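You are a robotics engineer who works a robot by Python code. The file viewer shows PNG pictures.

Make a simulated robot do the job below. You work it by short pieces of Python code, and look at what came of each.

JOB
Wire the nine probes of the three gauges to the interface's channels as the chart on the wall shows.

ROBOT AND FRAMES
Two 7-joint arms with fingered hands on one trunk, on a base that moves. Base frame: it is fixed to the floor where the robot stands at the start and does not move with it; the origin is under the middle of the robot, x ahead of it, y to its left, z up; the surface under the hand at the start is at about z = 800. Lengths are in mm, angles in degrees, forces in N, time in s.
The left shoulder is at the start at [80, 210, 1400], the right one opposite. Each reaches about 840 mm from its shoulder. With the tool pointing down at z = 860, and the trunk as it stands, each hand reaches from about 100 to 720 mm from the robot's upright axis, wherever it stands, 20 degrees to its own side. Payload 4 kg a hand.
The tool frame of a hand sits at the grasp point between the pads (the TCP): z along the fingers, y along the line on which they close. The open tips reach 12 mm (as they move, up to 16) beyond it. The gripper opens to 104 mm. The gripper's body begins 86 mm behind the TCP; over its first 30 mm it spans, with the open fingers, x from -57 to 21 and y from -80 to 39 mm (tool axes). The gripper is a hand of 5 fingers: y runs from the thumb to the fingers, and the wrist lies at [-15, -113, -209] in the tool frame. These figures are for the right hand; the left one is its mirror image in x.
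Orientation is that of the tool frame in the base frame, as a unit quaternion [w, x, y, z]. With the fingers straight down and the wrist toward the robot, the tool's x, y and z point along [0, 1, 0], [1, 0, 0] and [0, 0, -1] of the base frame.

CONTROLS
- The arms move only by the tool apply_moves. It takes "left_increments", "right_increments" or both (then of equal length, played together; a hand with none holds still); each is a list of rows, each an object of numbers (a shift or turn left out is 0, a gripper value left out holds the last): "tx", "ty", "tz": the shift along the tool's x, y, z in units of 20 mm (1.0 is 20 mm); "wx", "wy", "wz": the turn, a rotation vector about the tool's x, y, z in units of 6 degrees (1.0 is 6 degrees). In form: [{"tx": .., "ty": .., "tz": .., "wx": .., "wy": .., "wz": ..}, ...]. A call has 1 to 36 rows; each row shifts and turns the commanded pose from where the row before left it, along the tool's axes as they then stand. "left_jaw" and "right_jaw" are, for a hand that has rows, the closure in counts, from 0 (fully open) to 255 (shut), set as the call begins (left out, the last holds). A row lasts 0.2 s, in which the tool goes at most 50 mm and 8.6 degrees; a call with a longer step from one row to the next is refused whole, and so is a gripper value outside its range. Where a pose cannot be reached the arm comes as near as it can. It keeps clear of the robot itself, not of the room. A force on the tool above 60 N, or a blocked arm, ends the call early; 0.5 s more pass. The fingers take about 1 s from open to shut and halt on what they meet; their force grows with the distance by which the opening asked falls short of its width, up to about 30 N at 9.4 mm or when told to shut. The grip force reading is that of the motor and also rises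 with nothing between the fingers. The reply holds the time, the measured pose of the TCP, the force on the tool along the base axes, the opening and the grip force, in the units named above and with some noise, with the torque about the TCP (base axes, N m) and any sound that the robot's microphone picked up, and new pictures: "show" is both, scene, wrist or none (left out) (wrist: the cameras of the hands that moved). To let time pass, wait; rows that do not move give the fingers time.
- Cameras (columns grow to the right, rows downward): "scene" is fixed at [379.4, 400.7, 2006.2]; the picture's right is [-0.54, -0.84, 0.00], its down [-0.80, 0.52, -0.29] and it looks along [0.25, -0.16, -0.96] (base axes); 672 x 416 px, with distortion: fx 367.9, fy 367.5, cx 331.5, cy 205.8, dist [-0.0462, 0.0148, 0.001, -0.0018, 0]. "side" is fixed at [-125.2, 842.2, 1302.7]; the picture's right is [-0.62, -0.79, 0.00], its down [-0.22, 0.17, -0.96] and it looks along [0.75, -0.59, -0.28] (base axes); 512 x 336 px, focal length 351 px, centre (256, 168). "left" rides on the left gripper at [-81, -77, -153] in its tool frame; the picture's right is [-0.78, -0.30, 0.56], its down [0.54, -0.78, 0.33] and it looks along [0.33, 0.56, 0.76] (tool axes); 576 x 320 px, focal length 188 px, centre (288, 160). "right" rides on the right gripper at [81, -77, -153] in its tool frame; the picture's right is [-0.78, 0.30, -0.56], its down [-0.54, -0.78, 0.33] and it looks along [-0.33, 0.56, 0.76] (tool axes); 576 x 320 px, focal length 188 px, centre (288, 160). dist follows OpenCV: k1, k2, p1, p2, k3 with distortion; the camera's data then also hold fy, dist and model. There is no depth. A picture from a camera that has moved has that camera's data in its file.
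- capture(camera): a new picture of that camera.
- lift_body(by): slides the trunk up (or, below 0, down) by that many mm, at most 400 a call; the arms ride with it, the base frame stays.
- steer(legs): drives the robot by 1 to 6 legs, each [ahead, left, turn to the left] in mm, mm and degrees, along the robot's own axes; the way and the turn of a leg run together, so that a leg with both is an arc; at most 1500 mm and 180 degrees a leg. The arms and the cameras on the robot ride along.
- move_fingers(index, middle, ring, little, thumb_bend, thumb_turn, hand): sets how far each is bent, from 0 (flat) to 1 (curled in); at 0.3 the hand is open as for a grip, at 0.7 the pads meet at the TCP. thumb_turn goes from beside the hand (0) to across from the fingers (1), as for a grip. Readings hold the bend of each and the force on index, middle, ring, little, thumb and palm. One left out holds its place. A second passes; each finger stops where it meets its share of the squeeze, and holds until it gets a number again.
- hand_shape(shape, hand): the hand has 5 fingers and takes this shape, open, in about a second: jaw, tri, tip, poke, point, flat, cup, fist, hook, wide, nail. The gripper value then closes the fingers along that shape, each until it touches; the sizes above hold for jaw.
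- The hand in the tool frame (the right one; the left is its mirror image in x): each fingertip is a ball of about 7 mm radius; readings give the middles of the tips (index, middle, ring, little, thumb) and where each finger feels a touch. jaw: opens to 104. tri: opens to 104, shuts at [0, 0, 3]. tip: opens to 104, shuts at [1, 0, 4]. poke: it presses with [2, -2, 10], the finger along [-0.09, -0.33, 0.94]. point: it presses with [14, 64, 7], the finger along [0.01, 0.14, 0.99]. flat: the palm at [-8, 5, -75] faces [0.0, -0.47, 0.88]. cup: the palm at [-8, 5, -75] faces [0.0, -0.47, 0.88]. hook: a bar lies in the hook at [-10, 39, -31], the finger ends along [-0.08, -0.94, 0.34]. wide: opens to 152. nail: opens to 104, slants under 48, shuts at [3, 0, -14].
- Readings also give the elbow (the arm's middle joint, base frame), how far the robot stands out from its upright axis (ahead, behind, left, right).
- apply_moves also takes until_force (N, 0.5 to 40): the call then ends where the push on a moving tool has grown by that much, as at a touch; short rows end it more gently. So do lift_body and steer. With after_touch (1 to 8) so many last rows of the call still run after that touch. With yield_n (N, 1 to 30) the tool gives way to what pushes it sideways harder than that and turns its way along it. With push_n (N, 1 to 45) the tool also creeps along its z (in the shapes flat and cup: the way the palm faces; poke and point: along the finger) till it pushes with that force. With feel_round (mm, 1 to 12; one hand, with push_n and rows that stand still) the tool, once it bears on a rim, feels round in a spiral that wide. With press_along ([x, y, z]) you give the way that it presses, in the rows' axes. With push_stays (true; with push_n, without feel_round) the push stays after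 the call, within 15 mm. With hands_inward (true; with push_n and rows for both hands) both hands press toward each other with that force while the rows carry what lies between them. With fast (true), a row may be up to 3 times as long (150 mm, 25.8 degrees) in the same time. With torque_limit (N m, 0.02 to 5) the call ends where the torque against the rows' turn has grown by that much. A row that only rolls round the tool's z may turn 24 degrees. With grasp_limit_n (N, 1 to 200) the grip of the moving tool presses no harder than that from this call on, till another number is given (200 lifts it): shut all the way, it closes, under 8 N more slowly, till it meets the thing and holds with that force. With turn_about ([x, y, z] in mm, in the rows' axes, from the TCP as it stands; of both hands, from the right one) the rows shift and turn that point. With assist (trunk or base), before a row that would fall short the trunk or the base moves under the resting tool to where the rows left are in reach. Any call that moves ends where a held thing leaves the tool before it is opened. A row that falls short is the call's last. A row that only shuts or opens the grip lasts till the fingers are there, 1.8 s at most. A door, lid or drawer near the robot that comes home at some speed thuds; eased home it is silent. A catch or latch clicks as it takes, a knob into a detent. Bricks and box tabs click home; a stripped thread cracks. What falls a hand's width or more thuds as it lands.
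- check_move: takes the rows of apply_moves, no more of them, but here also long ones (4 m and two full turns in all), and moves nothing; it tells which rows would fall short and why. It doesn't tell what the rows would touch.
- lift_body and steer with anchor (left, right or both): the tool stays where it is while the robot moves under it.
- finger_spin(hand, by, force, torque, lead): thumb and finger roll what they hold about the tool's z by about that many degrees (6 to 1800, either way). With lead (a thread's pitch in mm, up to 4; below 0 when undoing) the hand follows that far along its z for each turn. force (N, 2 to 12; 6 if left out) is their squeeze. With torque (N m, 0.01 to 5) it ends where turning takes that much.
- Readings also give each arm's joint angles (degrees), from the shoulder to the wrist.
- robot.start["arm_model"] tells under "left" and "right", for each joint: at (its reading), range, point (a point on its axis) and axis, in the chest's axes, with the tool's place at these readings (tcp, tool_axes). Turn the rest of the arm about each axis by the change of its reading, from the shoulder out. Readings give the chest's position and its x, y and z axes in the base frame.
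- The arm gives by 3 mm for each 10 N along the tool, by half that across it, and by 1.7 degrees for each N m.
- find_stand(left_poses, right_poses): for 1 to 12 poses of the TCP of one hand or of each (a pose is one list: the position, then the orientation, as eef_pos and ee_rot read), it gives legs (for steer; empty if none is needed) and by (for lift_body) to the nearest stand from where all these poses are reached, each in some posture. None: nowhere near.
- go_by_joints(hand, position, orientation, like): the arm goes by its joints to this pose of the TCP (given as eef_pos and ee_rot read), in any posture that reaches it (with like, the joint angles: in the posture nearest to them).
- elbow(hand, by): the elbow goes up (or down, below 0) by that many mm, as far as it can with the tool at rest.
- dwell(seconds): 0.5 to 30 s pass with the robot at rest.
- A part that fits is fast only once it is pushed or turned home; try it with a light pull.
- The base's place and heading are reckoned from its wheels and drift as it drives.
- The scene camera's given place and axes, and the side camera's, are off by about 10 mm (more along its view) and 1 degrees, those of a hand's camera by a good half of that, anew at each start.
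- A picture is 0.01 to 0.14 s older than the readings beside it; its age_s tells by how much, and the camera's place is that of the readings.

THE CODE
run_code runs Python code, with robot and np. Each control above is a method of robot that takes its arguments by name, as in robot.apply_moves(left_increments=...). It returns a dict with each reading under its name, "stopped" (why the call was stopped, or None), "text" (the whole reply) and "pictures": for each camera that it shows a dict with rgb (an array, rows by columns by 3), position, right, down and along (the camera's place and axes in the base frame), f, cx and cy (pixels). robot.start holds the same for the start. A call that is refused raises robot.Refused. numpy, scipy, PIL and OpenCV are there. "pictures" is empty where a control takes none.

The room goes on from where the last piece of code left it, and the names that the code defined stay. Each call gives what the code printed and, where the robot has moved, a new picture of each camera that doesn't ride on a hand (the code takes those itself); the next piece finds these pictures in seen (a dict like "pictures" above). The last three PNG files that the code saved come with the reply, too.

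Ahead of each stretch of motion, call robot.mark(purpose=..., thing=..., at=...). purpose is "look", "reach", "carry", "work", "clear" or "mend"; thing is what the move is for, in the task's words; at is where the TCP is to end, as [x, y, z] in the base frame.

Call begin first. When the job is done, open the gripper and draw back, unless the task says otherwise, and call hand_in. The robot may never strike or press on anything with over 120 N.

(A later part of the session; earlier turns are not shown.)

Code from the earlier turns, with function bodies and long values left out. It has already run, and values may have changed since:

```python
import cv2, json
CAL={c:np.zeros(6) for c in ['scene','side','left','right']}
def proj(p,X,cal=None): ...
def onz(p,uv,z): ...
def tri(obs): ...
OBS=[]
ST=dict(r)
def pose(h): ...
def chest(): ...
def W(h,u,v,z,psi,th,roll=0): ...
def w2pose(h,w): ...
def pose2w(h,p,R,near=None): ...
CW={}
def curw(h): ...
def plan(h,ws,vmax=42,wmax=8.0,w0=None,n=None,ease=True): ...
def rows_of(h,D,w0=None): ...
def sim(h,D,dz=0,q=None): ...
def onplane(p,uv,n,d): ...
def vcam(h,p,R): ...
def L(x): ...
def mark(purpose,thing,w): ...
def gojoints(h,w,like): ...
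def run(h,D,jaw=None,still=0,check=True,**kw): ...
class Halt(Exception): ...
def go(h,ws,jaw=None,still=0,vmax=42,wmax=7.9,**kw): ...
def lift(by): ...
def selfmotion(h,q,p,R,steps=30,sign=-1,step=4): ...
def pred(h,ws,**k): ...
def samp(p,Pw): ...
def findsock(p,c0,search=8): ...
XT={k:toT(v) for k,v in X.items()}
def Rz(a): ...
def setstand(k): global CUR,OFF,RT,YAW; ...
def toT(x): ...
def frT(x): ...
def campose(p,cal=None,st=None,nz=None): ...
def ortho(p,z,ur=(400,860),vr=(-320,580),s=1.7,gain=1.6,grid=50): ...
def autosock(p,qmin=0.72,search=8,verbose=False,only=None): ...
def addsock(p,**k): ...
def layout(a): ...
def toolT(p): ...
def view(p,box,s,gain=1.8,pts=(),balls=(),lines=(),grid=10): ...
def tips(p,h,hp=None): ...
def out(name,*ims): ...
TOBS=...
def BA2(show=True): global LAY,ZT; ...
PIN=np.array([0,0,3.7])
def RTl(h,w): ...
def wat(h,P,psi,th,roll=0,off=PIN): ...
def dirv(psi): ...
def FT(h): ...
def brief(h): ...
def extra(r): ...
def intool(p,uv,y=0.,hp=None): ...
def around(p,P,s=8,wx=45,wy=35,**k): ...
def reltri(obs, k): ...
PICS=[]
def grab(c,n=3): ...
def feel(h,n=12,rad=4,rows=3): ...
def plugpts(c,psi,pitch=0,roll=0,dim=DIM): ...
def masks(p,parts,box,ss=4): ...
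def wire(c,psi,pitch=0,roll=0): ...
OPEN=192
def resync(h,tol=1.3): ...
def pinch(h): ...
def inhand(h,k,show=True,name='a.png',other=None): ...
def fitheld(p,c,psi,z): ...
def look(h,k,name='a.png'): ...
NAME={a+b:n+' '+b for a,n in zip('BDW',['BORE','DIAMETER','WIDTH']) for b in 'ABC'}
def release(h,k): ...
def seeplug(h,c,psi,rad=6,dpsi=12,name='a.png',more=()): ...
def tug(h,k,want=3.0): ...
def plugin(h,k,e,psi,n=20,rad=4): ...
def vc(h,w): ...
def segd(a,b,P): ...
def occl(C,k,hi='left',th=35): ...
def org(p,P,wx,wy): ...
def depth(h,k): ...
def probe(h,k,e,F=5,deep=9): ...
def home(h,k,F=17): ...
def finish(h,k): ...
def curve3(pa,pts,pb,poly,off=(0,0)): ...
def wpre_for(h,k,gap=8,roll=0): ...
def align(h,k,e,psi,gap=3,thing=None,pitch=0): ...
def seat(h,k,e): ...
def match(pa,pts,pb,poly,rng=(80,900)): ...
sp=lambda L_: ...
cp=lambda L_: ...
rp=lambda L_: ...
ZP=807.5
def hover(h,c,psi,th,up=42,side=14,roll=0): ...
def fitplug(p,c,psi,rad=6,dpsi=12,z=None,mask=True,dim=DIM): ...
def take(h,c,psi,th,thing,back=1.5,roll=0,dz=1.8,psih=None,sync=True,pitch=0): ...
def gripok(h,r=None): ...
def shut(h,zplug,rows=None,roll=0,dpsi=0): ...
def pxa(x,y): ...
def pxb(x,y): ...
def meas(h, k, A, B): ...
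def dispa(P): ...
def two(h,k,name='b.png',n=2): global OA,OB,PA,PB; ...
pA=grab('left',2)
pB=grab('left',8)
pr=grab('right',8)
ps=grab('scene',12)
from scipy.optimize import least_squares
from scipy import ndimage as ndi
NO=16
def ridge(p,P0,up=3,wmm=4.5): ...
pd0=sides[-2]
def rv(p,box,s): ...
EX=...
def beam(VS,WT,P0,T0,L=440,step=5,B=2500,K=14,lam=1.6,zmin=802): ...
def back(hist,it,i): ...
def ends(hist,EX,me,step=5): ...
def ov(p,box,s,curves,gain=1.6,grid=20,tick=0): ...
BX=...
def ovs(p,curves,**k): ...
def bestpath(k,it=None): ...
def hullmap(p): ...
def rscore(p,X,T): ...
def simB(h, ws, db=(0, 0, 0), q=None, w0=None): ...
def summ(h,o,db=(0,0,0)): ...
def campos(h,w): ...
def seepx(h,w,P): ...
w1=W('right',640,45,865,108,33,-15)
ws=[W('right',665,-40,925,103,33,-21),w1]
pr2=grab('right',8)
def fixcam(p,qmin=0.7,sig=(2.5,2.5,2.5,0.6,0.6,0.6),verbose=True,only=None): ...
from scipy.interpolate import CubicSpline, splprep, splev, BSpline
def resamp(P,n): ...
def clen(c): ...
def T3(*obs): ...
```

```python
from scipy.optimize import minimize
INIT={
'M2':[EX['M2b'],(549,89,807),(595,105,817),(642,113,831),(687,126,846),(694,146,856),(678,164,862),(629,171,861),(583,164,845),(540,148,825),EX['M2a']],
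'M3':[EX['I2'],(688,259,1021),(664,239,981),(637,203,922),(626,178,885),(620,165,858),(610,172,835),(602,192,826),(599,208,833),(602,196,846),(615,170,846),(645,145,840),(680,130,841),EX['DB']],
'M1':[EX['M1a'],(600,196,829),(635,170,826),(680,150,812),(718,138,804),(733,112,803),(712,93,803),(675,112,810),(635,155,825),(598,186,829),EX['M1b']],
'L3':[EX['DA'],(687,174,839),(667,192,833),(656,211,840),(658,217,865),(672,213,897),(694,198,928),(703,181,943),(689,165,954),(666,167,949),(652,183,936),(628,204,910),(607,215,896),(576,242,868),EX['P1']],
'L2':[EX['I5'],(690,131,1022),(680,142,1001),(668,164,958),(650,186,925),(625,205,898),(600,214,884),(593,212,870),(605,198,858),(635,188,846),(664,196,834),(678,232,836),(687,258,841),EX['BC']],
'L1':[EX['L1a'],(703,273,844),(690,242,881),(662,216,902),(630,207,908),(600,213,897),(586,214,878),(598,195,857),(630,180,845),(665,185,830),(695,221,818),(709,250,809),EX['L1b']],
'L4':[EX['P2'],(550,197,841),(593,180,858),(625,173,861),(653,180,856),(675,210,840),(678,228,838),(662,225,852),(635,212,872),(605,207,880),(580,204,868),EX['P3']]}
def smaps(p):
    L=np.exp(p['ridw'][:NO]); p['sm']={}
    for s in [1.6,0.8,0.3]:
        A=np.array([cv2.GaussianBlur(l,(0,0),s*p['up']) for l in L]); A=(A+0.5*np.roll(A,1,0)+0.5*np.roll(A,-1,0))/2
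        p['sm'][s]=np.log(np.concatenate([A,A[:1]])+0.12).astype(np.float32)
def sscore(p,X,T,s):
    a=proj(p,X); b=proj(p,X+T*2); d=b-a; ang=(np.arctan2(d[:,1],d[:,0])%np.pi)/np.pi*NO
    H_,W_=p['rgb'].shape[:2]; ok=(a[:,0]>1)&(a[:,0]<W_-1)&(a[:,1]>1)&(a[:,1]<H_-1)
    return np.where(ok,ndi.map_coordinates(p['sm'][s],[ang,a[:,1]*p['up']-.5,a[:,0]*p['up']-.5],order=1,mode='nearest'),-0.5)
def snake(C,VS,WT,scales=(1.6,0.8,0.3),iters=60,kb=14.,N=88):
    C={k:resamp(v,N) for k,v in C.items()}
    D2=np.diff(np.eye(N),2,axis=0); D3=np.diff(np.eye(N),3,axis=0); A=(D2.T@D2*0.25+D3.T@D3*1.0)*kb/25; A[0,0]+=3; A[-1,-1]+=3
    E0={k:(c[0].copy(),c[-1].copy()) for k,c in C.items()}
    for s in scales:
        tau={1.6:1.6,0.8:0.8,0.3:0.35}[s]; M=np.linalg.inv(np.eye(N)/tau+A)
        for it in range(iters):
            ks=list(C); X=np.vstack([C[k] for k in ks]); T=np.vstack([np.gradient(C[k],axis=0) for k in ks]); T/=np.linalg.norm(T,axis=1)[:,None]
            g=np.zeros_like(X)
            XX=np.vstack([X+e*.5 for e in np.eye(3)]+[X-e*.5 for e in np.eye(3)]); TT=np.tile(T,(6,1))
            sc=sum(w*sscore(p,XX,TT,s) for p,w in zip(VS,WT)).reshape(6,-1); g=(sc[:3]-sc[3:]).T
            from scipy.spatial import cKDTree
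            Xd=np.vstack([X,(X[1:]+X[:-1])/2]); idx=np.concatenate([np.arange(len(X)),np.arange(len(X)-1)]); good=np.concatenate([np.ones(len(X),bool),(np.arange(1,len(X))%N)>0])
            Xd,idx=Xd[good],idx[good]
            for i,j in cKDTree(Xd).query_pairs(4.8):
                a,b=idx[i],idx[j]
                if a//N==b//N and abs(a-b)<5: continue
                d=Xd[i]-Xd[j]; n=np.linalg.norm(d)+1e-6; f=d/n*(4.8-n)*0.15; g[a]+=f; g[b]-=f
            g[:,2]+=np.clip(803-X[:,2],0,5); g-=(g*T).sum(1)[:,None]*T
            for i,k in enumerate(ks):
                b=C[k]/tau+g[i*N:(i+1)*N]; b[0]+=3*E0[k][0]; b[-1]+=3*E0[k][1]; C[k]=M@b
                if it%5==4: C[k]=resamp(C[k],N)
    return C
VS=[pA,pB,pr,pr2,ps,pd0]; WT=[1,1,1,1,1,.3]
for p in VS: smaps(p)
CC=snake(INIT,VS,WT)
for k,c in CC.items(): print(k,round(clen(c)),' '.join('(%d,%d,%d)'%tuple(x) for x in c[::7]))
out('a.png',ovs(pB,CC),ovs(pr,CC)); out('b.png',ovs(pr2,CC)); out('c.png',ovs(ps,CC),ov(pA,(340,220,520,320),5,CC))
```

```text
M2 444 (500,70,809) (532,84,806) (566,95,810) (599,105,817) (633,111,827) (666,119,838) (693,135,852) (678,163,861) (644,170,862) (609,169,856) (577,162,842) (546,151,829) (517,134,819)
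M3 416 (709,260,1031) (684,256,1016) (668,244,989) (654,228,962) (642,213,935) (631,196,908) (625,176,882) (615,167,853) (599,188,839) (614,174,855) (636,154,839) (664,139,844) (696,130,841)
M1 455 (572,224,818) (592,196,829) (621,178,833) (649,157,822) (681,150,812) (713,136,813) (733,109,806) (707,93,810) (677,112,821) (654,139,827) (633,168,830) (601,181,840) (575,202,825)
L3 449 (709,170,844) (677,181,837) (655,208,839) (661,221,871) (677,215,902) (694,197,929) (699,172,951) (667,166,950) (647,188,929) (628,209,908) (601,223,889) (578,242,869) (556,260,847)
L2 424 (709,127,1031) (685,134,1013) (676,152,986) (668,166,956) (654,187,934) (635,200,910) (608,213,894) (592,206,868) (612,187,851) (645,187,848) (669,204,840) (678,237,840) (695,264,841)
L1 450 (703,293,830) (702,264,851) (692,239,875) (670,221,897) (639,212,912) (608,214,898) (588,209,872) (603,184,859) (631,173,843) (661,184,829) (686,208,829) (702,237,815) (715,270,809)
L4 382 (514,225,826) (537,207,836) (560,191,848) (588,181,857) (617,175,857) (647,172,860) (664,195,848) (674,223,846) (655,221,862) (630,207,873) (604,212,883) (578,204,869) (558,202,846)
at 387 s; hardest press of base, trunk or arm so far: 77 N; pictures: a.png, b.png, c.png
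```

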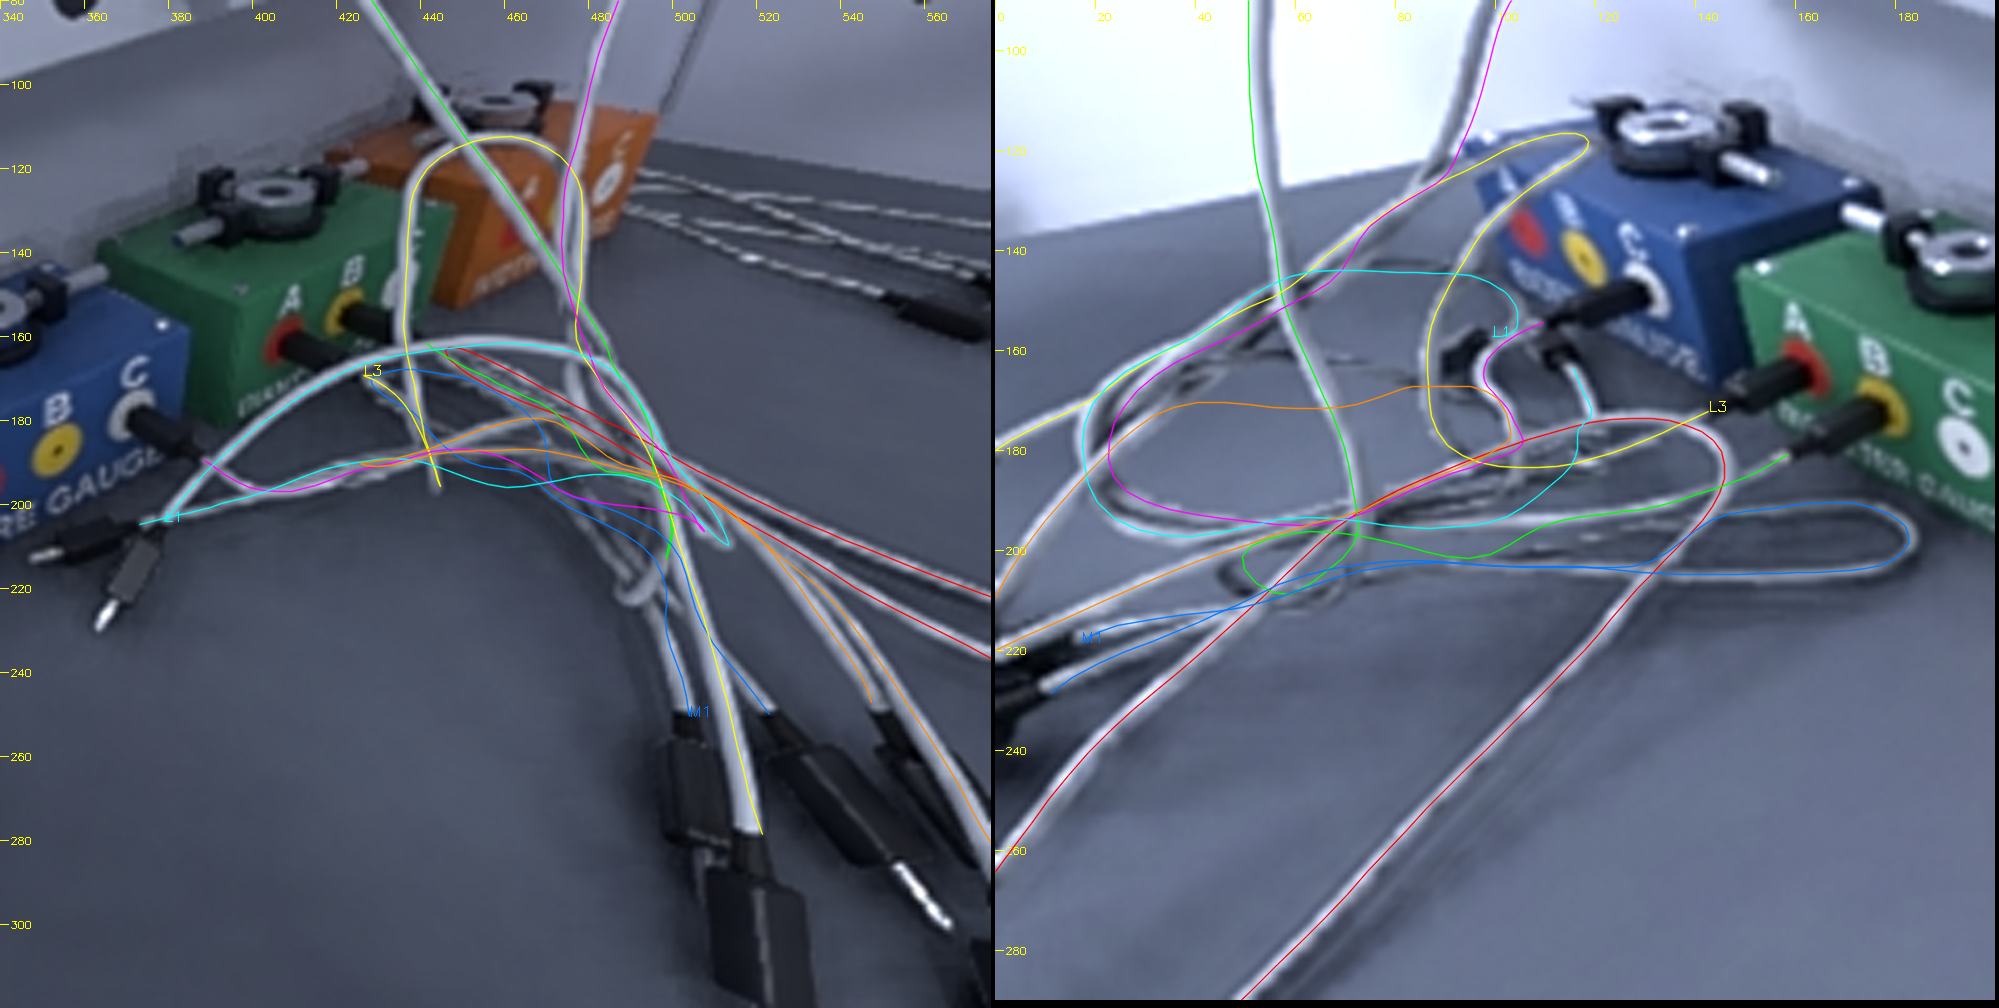

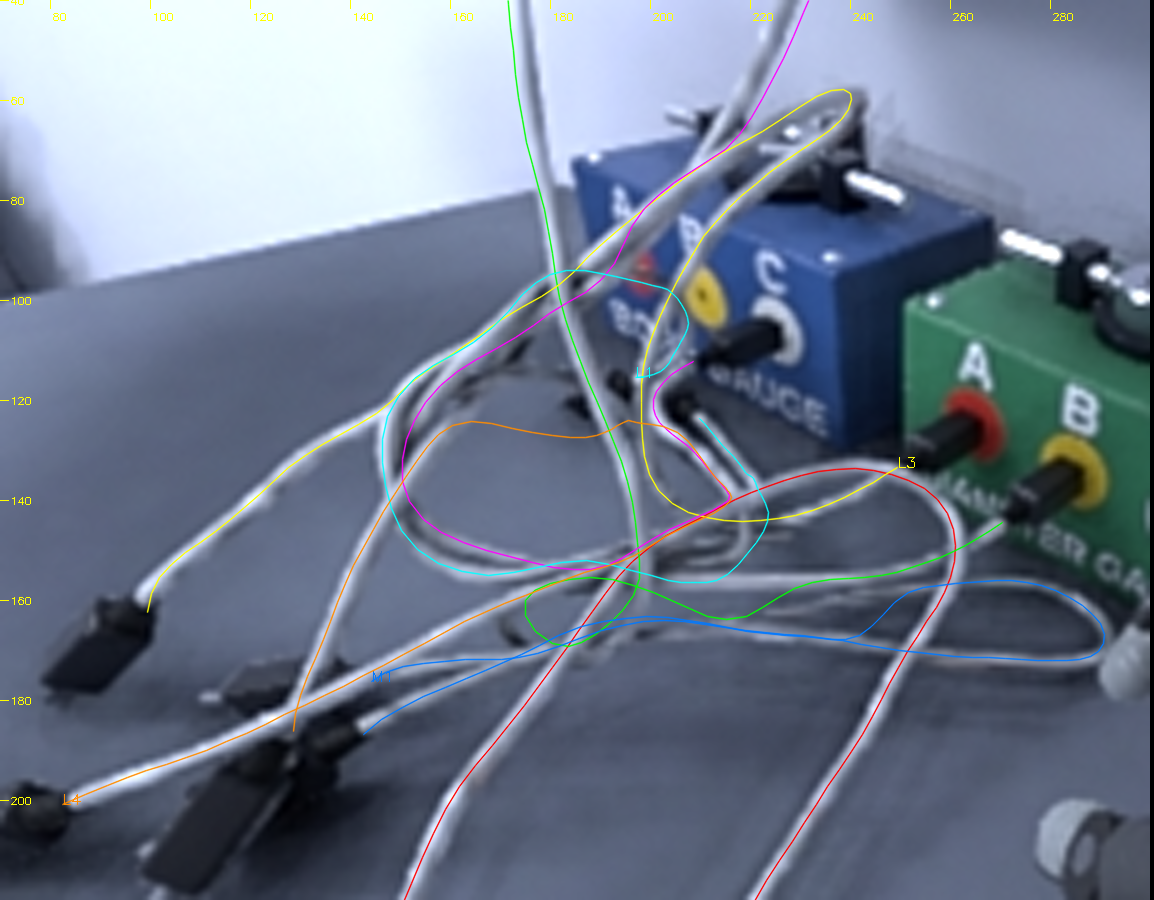

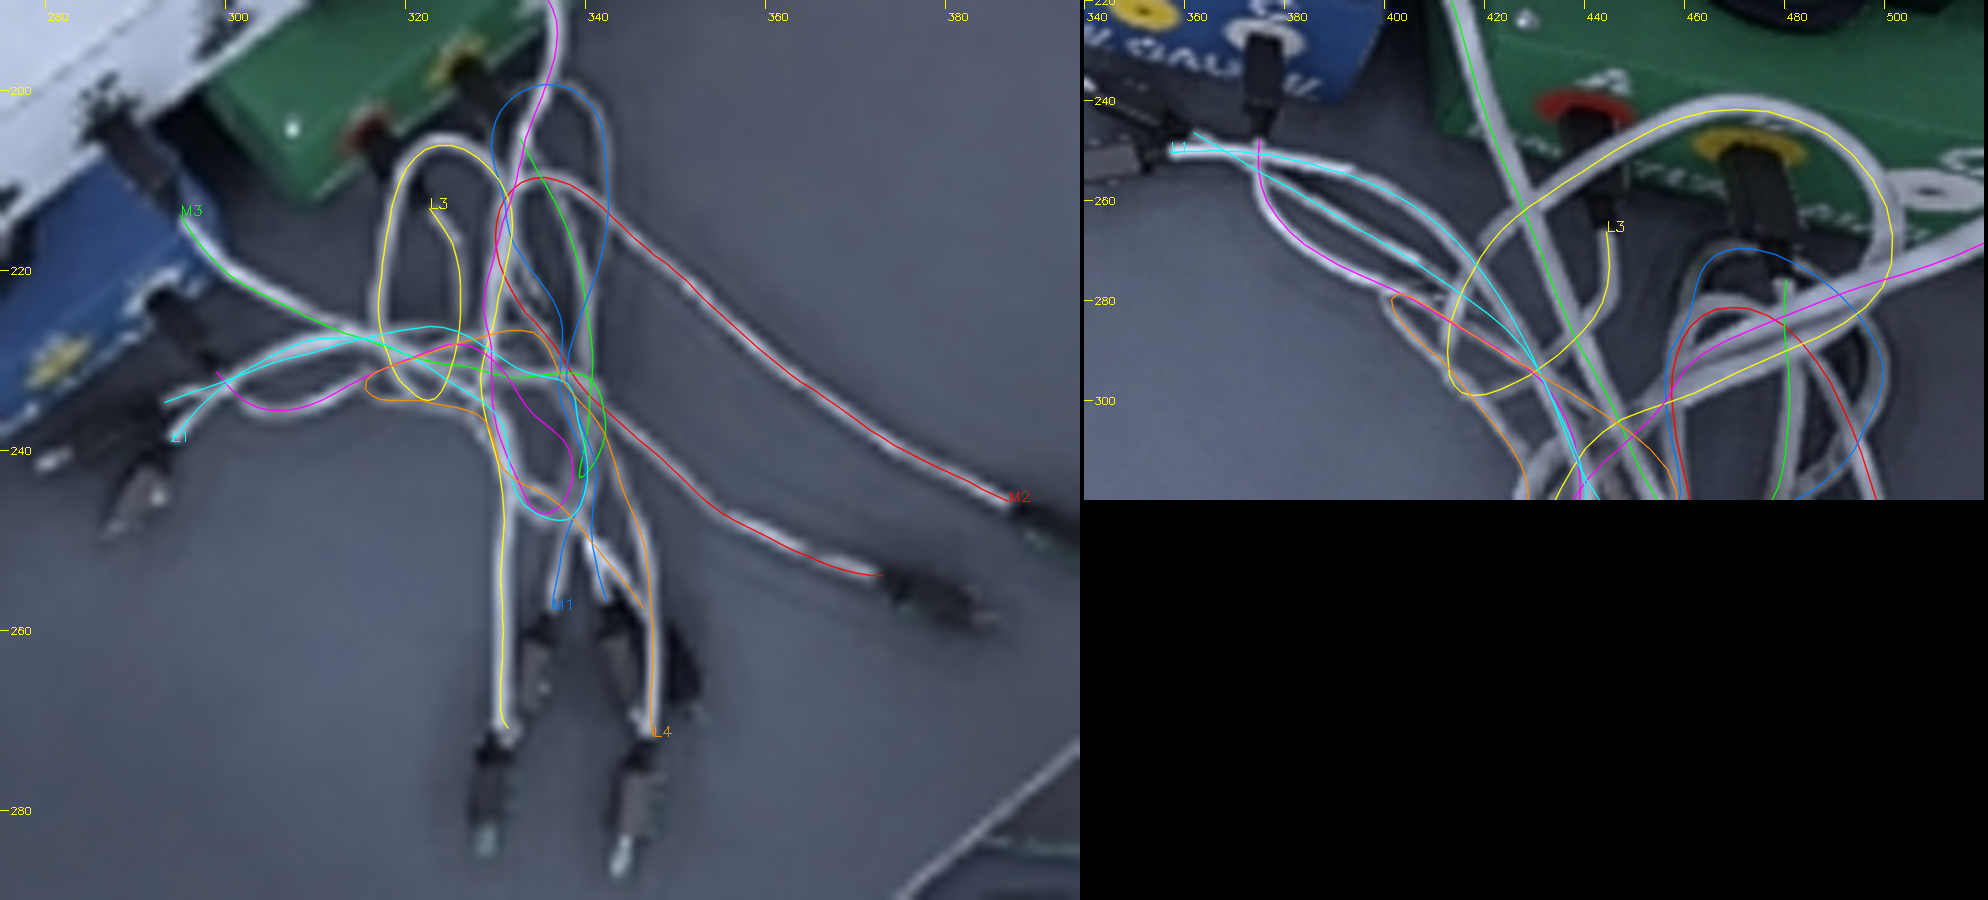

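```python
c,psi,i=fitplug(ps,(478,61),200,rad=8); print(c,psi,i)
wg,wh=hover('right',c,psi,32)
ws=[W('right',570,40,890,150,32,-5),wh]
pred('right',ws); mark('reach','plug of a loose lead',wg)
go('right',ws,jaw=OPEN)
c,psi,i=seeplug('right',c,psi)
pr3=PICS[-1]
out('b.png',view(pr3,(0,0,576,320),2.5,gain=1.8,grid=0))
```

```text
[477.2  59.8 807.5] 203.35008015552665 {'score': 1.74, 'vis': 1.0}
 pred right n 14 q [  28.6   37.4  -70.3   56.9   75.8 -101.6  -77.4] err 0.0 minmargin 12 elb [ 386.7 -147.5 1087.1] elb vmin -148 elb zmin 1029 wrist [ 644.8   -6.8 1024.1]
right w [486.1  50.2 854.9 203.5  32.3   0. ] dcmd [-0.3  1.7  0.3  0.1  0.3  0. ] F [ 0.4 -0.1  0.6] wid 23.8 gf 0.0 q [  17   27  -39   58   53 -112  -82] elb [ 358  -95 1057] cz 1330.4
plug [479.3  65.2 807.5] 201.4 {'score': 0.4, 'vis': 0.75}
at 391 s; hardest press of base, trunk or arm so far: 77 N; pictures: scene, side, a.png, b.png
```

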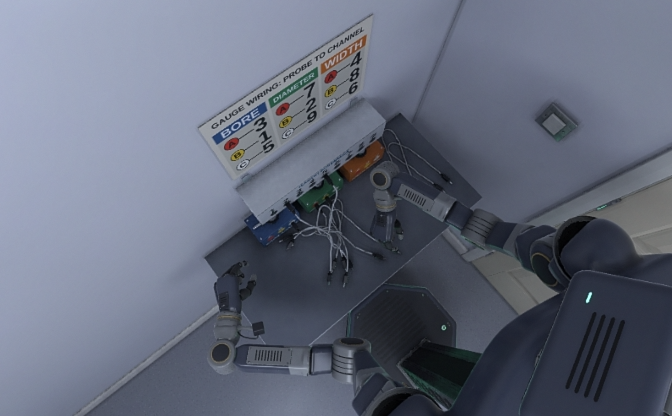

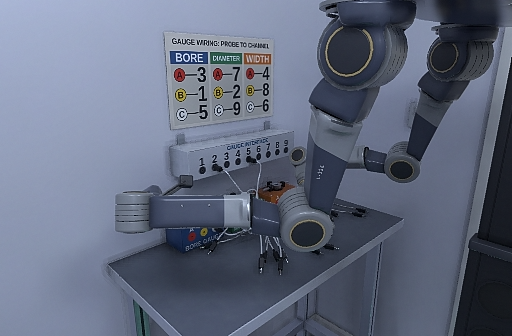

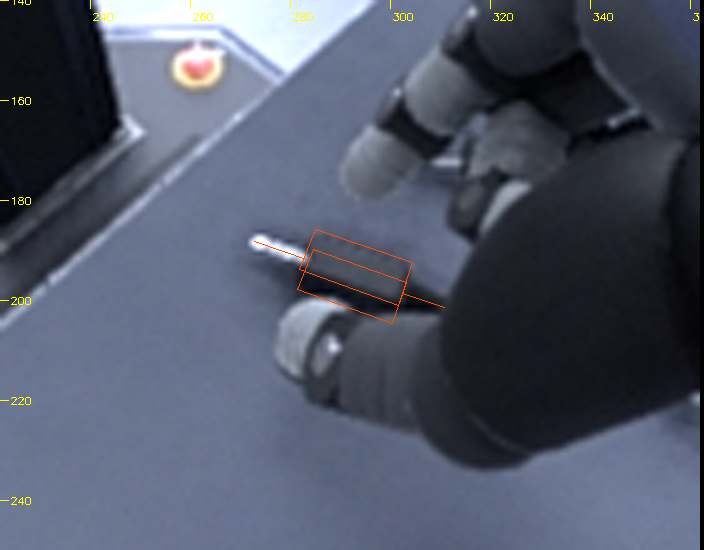

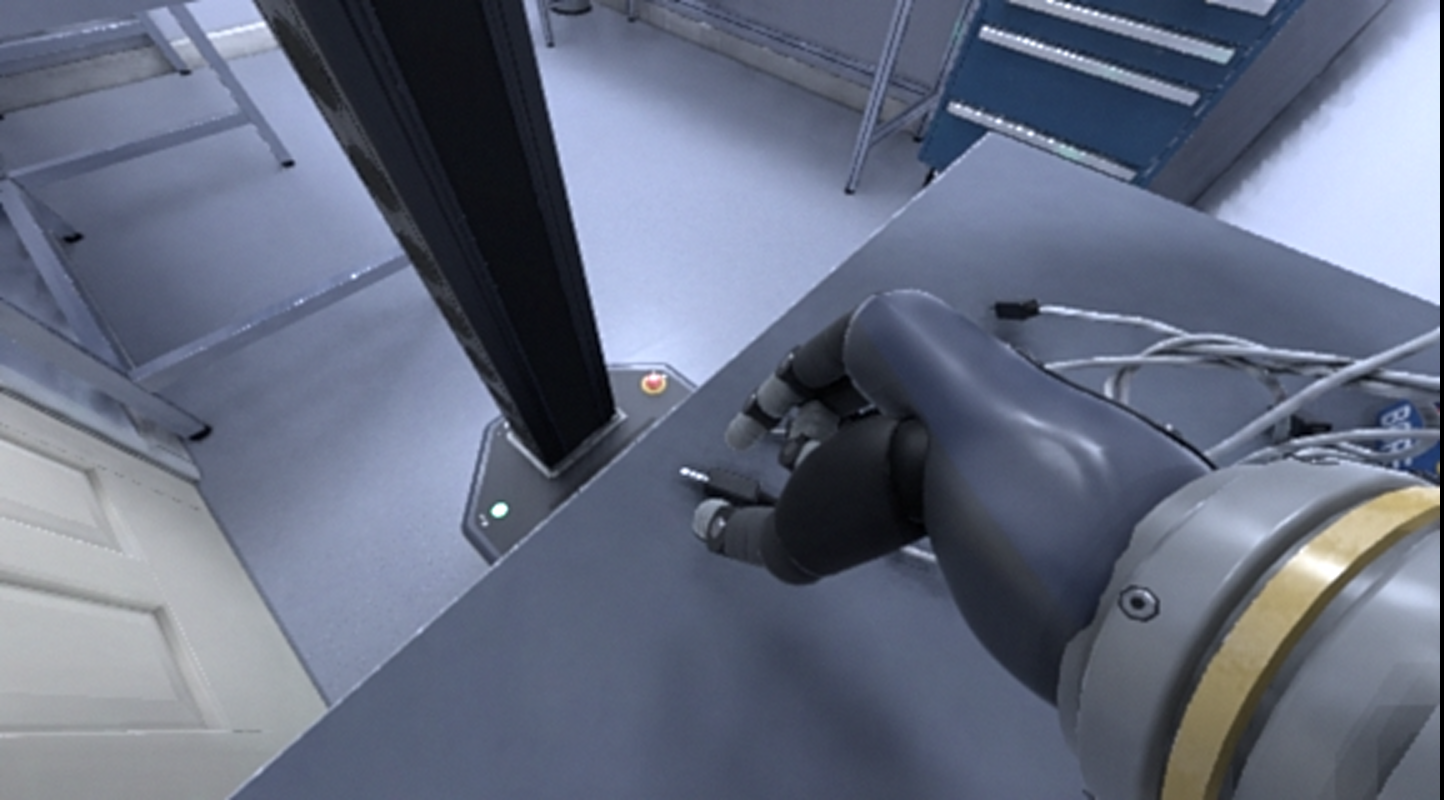

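```python
t,R=toolT(pr3); f=np.array(ST['right_fingertips']); print(f)
out('a.png',around(pr3,c,10,45,40,balls=[(t+R@x,7) for x in f[[0,1,4]]],lines=wire(c,psi),gain=2.2,grid=10))
print(CAL, onz(pr3,(272,188),ZP), PIN)
pl=grab('left',3); pl['nz']=pB['nz']; print(proj(pl,c))
```

```text
[[ -0.5  18.9   4.9]
 [ -8.8  -4.1 -46.8]
 [-24.9  -7.2 -55.1]
 [-36.2  -8.3 -61.3]
 [ -0.1 -21.2   2.3]]
{'scene': array([-7. ,  1.7, 16.9,  0.3,  0. , -0.2]), 'side': array([ 0.9, -8. , -6. , -0. , -0.3,  0. ]), 'left': array([-4.9,  5.6,  3.2, -0.4,  0.6, -0.2]), 'right': array([-1.7,  4.1, -6.7,  0.1, -0.2, -0.1])} [452.7  54.6 807.5] [0.  0.  3.7]
[[688.9 253.8]]
at 391 s; hardest press of base, trunk or arm so far: 77 N; pictures: a.png
```

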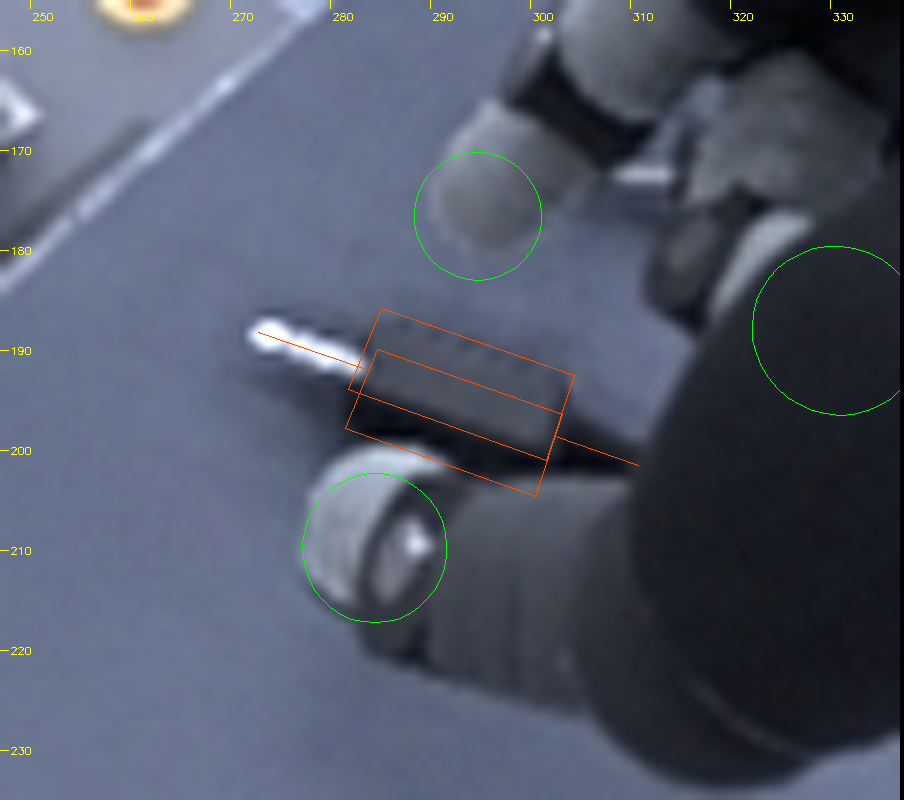

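```python
pl['nz']=np.zeros(6); t,R=toolT(pl); fl=np.array(ST['left_fingertips'])
out('a.png',around(pl,t,10,35,35,balls=[(t+R@x,7) for x in fl[[0,4]]],gain=1.6,grid=10))
print([(i,p['stand'],np.round(toolT(p)[0])) for i,p in enumerate(PICS) if p['name']=='right'][:60])
```

```text
[(9, 3, array([ 634., -132., 1040.])), (19, 3, array([ 634., -133., 1040.])), (23, 3, array([ 634., -133., 1040.])), (27, 3, array([ 694., -120.,  890.])), (29, 3, array([ 694., -120.,  890.])), (33, 3, array([ 694., -120.,  891.])), (37, 3, array([ 694., -119.,  889.])), (40, 3, array([ 694., -118.,  889.])), (42, 3, array([ 694., -118.,  890.])), (44, 3, array([ 694., -118.,  889.])), (46, 3, array([ 694., -118.,  889.])), (48, 3, array([ 694., -118.,  889.])), (50, 3, array([ 694., -118.,  889.])), (52, 3, array([ 694., -118.,  889.])), (55, 3, array([ 694., -118.,  890.])), (57, 3, array([ 694., -118.,  889.])), (59, 3, array([ 694., -118.,  889.])), (62, 3, array([ 694., -118.,  889.])), (64, 3, array([ 695., -120.,  890.])), (67, 3, array([ 695., -120.,  890.])), (72, 3, array([ 695., -120.,  959.])), (74, 3, array([ 695., -120.,  959.])), (76, 3, array([ 695., -120.,  959.])), (78, 3, array([ 695., -120.,  959.])), (82, 3, array([ 695., -119.,  959.])), (87, 3, array([ 695., -119.,  959.])), (91, 3, array([ 695., -119.,  959.])), (93, 3, array([ 695., -119.,  959.])), (95, 3, array([ 695., -119.,  959.])), (97, 3, array([ 695., -119.,  959.])), (100, 3, array([ 695., -119.,  959.])), (103, 3, array([ 695., -119.,  959.])), (105, 3, array([ 695., -119.,  959.])), (107, 3, array([ 695., -119.,  959.])), (109, 3, array([ 694., -120.,  960.])), (111, 3, array([ 696., -120.,  960.])), (116, 3, array([ 695., -119.,  960.])), (118, 3, array([ 695., -119.,  960.])), (120, 3, array([641.,  47.,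 865.])), (121, 3, array([486.,  50., 855.]))]
at 391 s; hardest press of base, trunk or arm so far: 77 N; pictures: a.png
```

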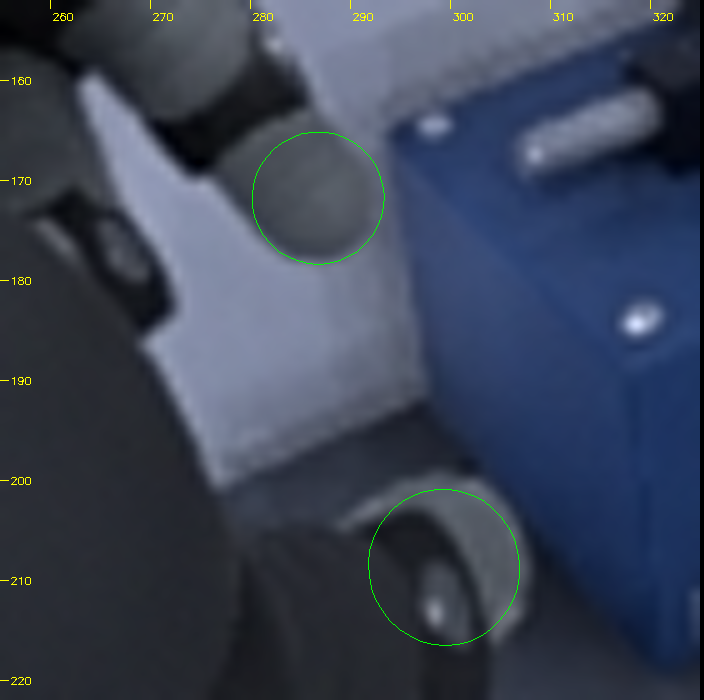

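```python
print(len(TOBS),[(a[0]['name'],np.round(a[2],1),a[3],a[4]) for a in TOBS][:10])
TOBS+= [(pr3,pr3,f[0],np.array([296.3,174.0]),0.3),(pr3,pr3,f[4],np.array([285.1,208.0]),0.4)]
have={id(o[0]) for o in OBS}
for p in [PICS[9],PICS[37],pr,pA,pB]:
    if id(p) not in have: p.setdefault('nz',np.zeros(6)); addsock(p)
for n,o in autosock(pr2,qmin=0.4,only=['I9','BB','DC','DB']).items(): OBS.append((pr2,n,o[0],0.4))
oldXT={k:v.copy() for k,v in XT.items()}
BA2()
print({k:np.round(XT[k]-oldXT[k],1) for k in ['BA','WC','I1','I9']})
c,psi,i=fitplug(pr3,c,psi); print(c,psi,i); print(fitplug(ps,c,psi))
t,R=toolT(pr3)
out('a.png',around(pr3,c,10,45,40,balls=[(t+R@x,7) for x in f[[0,4]]],lines=wire(c,psi),gain=2.2,grid=10))
```

```text
5 [('left', array([-0.3, 21.2,  3.9]), array([285.7, 170.8]), 1.0), ('left', array([  0. , -23.2,   3.2]), array([301. , 209.5]), 1.0), ('right', array([ 0.8, 56.9,  2.2]), array([304.2, 148.5]), 1.0), ('right', array([ -0.8, -58.7,   2. ]), array([271. , 251.5]), 1.0), ('right', array([-0.3, 21.2,  3.9]), array([ 51.5, 209.3]), 2.0)]
rms 0.48823951077791133 tool res [-0.3  0.2 -1.9  1.3  1.1 -0.6  2.4 -2.5 -0.1 -0.5 -2.1  3.1  1.  -0.1]
scene [-6.73, 1.45, 18.32, 0.25, 0.04, -0.1] [5.12, 5.74, 1.76, 0.27, 0.24, 0.14]
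side [-0.26, -6.43, -5.89, -0.02, -0.2, 0.02] [2.58, 2.6, 1.7, 0.13, 0.15, 0.1]
left [-4.83, 6.54, 4.47, -0.41, 0.68, -0.09] [0.34, 0.38, 0.54, 0.07, 0.07, 0.07]
right [-2.77, 5.76, -6.12, -0.0, -0.14, -0.03] [0.39, 0.43, 0.63, 0.09, 0.08, 0.07]
{0: [5.99, -8.96, 3.97], 1: [5.8, -9.57, 2.22], 2: [5.82, -11.39, 1.75], 3: [5.86, -10.85, 1.7]}
LAY [747.4, 128.0, 44.12, 1030.09, 842.42, 180.32, 42.08, 747.46, 127.94] [0.01, 0.01, 0.05, 0.55, 0.54, 0.18, 0.07, 0.23, 0.14]
table z 800.3858983619862 plug z 806.79928972549
left 3 [-0.1, 0.71, -0.39, -0.03, 0.07, -0.03]
right 3 [0.26, 0.26, -0.32, -0.01, -0.02, -0.0]
right 3 [-1.18, -0.44, 0.8, 0.07, -0.06, -0.03]
left 3 [0.16, -0.04, -0.25, 0.04, 0.12, -0.0]
left 3 [0.53, -0.12, -0.01, -0.04, 0.1, -0.0]
right 3 [0.01, 0.27, 0.06, -0.09, -0.02, -0.03]
{'BA': array([-0. ,  0.1, -1.7]), 'WC': array([-0. , -0.1, -1.7]), 'I1': array([ 0. ,  0.1, -1.6]), 'I9': array([ 0. , -0.1, -1.6])}
[480.2  62.7 807.5] 200.92783172284123 {'score': 0.39, 'vis': 0.74}
(array([477. ,  60.3, 807.5]), 203.03705794936081, {'score': 1.73, 'vis': 1.0})
at 391 s; hardest press of base, trunk or arm so far: 77 N; pictures: a.png
```

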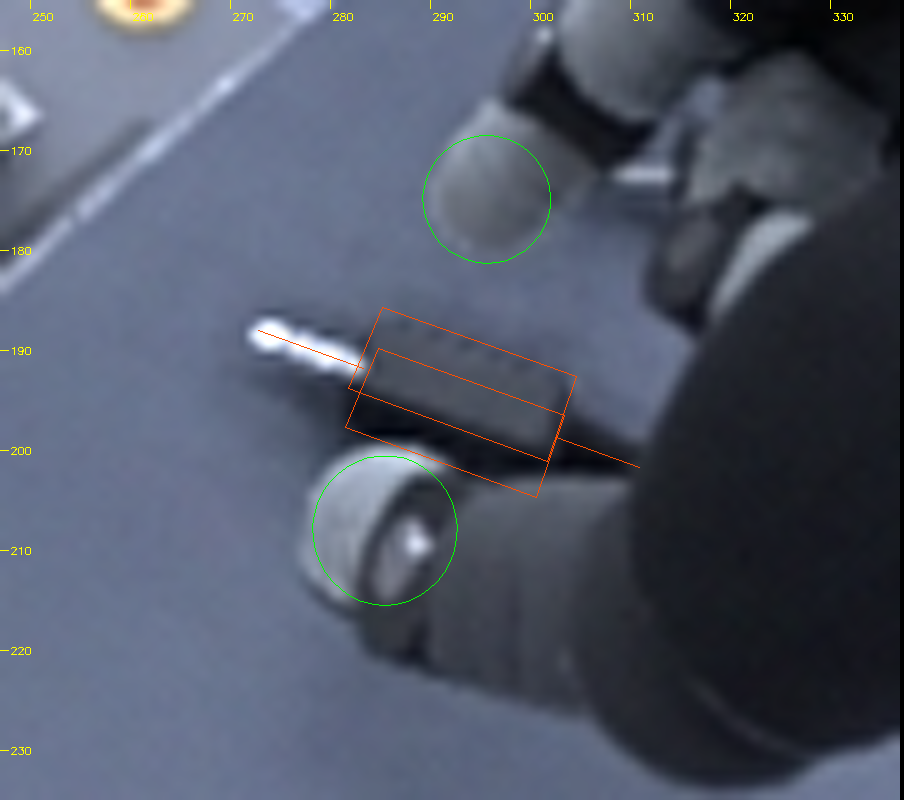

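```python
resync('right',1.8)
take('right',np.array([479.6,62.2,ZP]),201.5,32,'plug of a loose lead')
p=grab('right',2); t,R=toolT(p)
out('a.png',around(p,t,8,45,40,gain=2.6,grid=10))
```

```text
right w [483.   65.3 813.6 201.4  32.2   0.2] dcmd [ 0.2  1.9  1.2 -0.1  0.2  0.2] F [0.5 0.7 1.2] wid 23.8 gf 0.1 q [  14   27  -39   50   53 -104  -84] elb [ 359  -86 1053] cz 1330.4
grip 7.0 [29.4, 0.0, 0.1, 0.0, 29.4, 0.0] [[1.5, 7.8, 3.6], None, None, None, [0.6, -4.9, 3.2]] [ 0.  -0.7 -0.3]
{'th': 32.18327118994543, 'dz': 3.849867487368556, 'roll': 0, 'dpsi': 0.0} [480.2  65.5 811.3]
at 395 s; hardest press of base, trunk or arm so far: 77 N; pictures: scene, side, a.png
```

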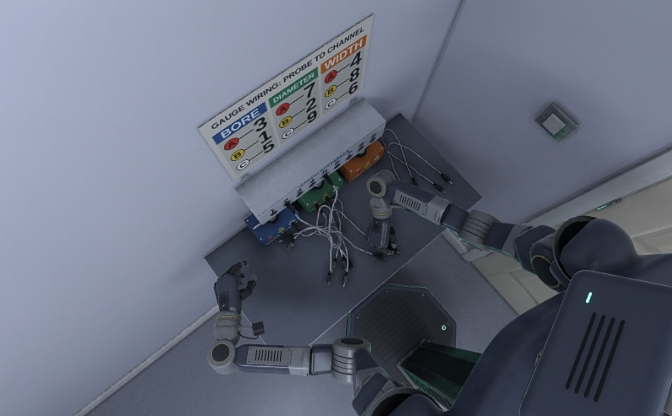

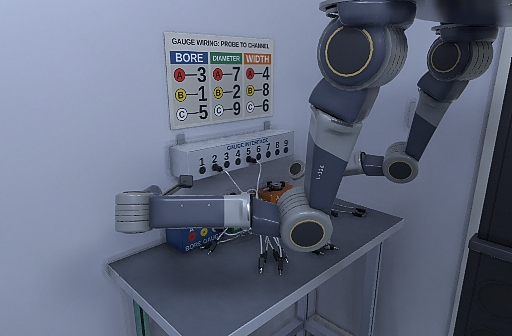

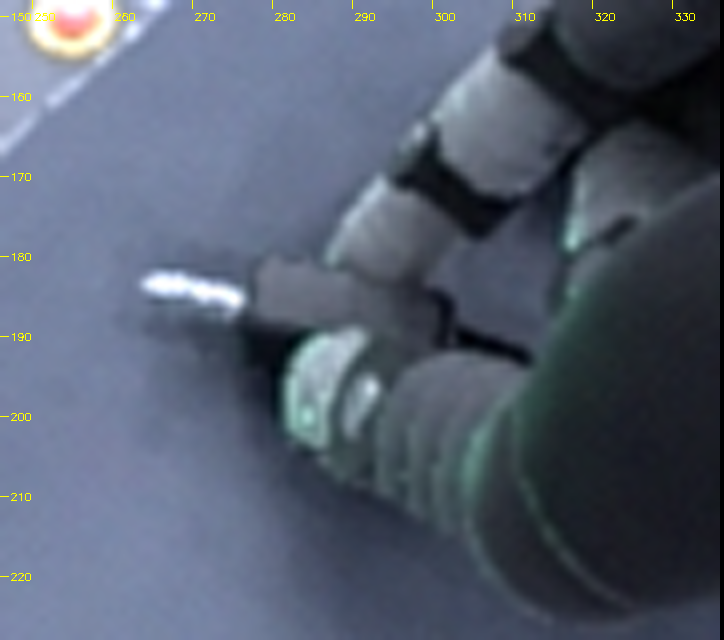

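```python
w0=CW['right']
ws1=[w0+[0,0,30,-5,0,0],W('right',510,0,890,150,32,0),W('right',570,-60,940,75,32,0),W('right',620,-130,1000,5,38,0)]
ws2=[W('right',635,-190,1070,-20,50,0),W('right',640,-260,1190,-30,58,0)]
o=pred('right',ws1+ws2)
for a in o[::3]: print(np.round(a[0]).astype(int),round(a[1],1),np.round(a[2]),np.round(a[3]))
print(o[-1])
```

```text
pred right n 33 q [  31.6   29.2  -32.9  112.8  -47.1 -105.   115.5] err 0.0 minmargin 9 elb [ 348.1 -124.9 1060.2] elb vmin -131 elb zmin 1030 wrist [ 536.2  -69.1 1288.1]
[  17   27  -41   55   56 -106  -79] 0.0 [ 354.  -95. 1056.] [ 636.   -4. 1006.]
[  38   21  -46   71   58 -105  -64] 0.0 [ 305. -116. 1045.] [ 604.  -85. 1043.]
[  57   16  -48   80   58 -102  -55] 0.0 [ 266. -111. 1038.] [ 562. -158. 1059.]
[ 67   7 -43  90  52 -97 -44] 0.0 [ 237.  -72. 1031.] [ 511. -188. 1076.]
[ 66  -3 -33 100  45 -89 -33] 0.0 [ 219.  -23. 1031.] [ 465. -184. 1090.]
[ 62 -11 -27 109  36 -76 -17] 0.0 [ 196.   16. 1040.] [ 433. -157. 1106.]
[ 58 -18 -28 116  19 -61   8] 0.0 [ 174.   42. 1051.] [ 420. -117. 1121.]
[ 60 -21 -40 118 -10 -53  44] 0.0 [ 168.   54. 1057.] [ 430.  -71. 1134.]
[ 68 -16 -60 116 -40 -63  83] 0.0 [ 189.   33. 1045.] [ 462.  -34. 1151.]
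[ 62  10 -73 112 -43 -92 121] 0.0 [ 247.  -97. 1034.] [ 500.  -20. 1176.]
[  40   24  -47  112  -45 -105  124] 0.0 [ 315. -128. 1050.] [ 531.  -48. 1244.]
(array([  31.6,   29.2,  -32.9,  112.8,  -47.1, -105. ,  115.5]), np.float64(0.04048263653878173), array([ 348.1, -124.9, 1060.2]), array([ 536.2,  -69.1, 1288.1]))
at 395 s; hardest press of base, trunk or arm so far: 77 N; pictures: none, as the robot has not moved
```

```python
mark('carry','loose lead, drawn out of the bunch to '+NAME['WA'],wat('right',XT['WA']-[36,0,0],0,32))
go('right',ws1,vmax=32)
print(gripok('right'),ST['right_touch'][0],ST['right_touch'][4])
pl=grab('left',2); ps=grab('scene',3); p=grab('right',2)
out('a.png',view(pl,(340,40,576,320),4,gain=1.4,grid=0)); out('b.png',view(ps,(270,120,470,300),6,gain=1.5,grid=0)); out('c.png',view(p,(0,0,576,320),2.2,gain=1.8,grid=0))
```

```text
right w [ 621.9 -132.5 1000.     5.2   38.1    0.1] dcmd [ 1.9 -2.5  0.   0.2  0.1  0.1] F [-1.  -0.6 -0.4] wid 7.0 gf 29.6 q [ 61 -10 -58 116 -41 -69  92] elb [ 194    3 1032] cz 1329.5
True [2.2, 8.1, 3.6] [5.2, -5.3, 2.6]
at 404 s; hardest press of base, trunk or arm so far: 77 N; pictures: scene, side, a.png, b.png, c.png
```

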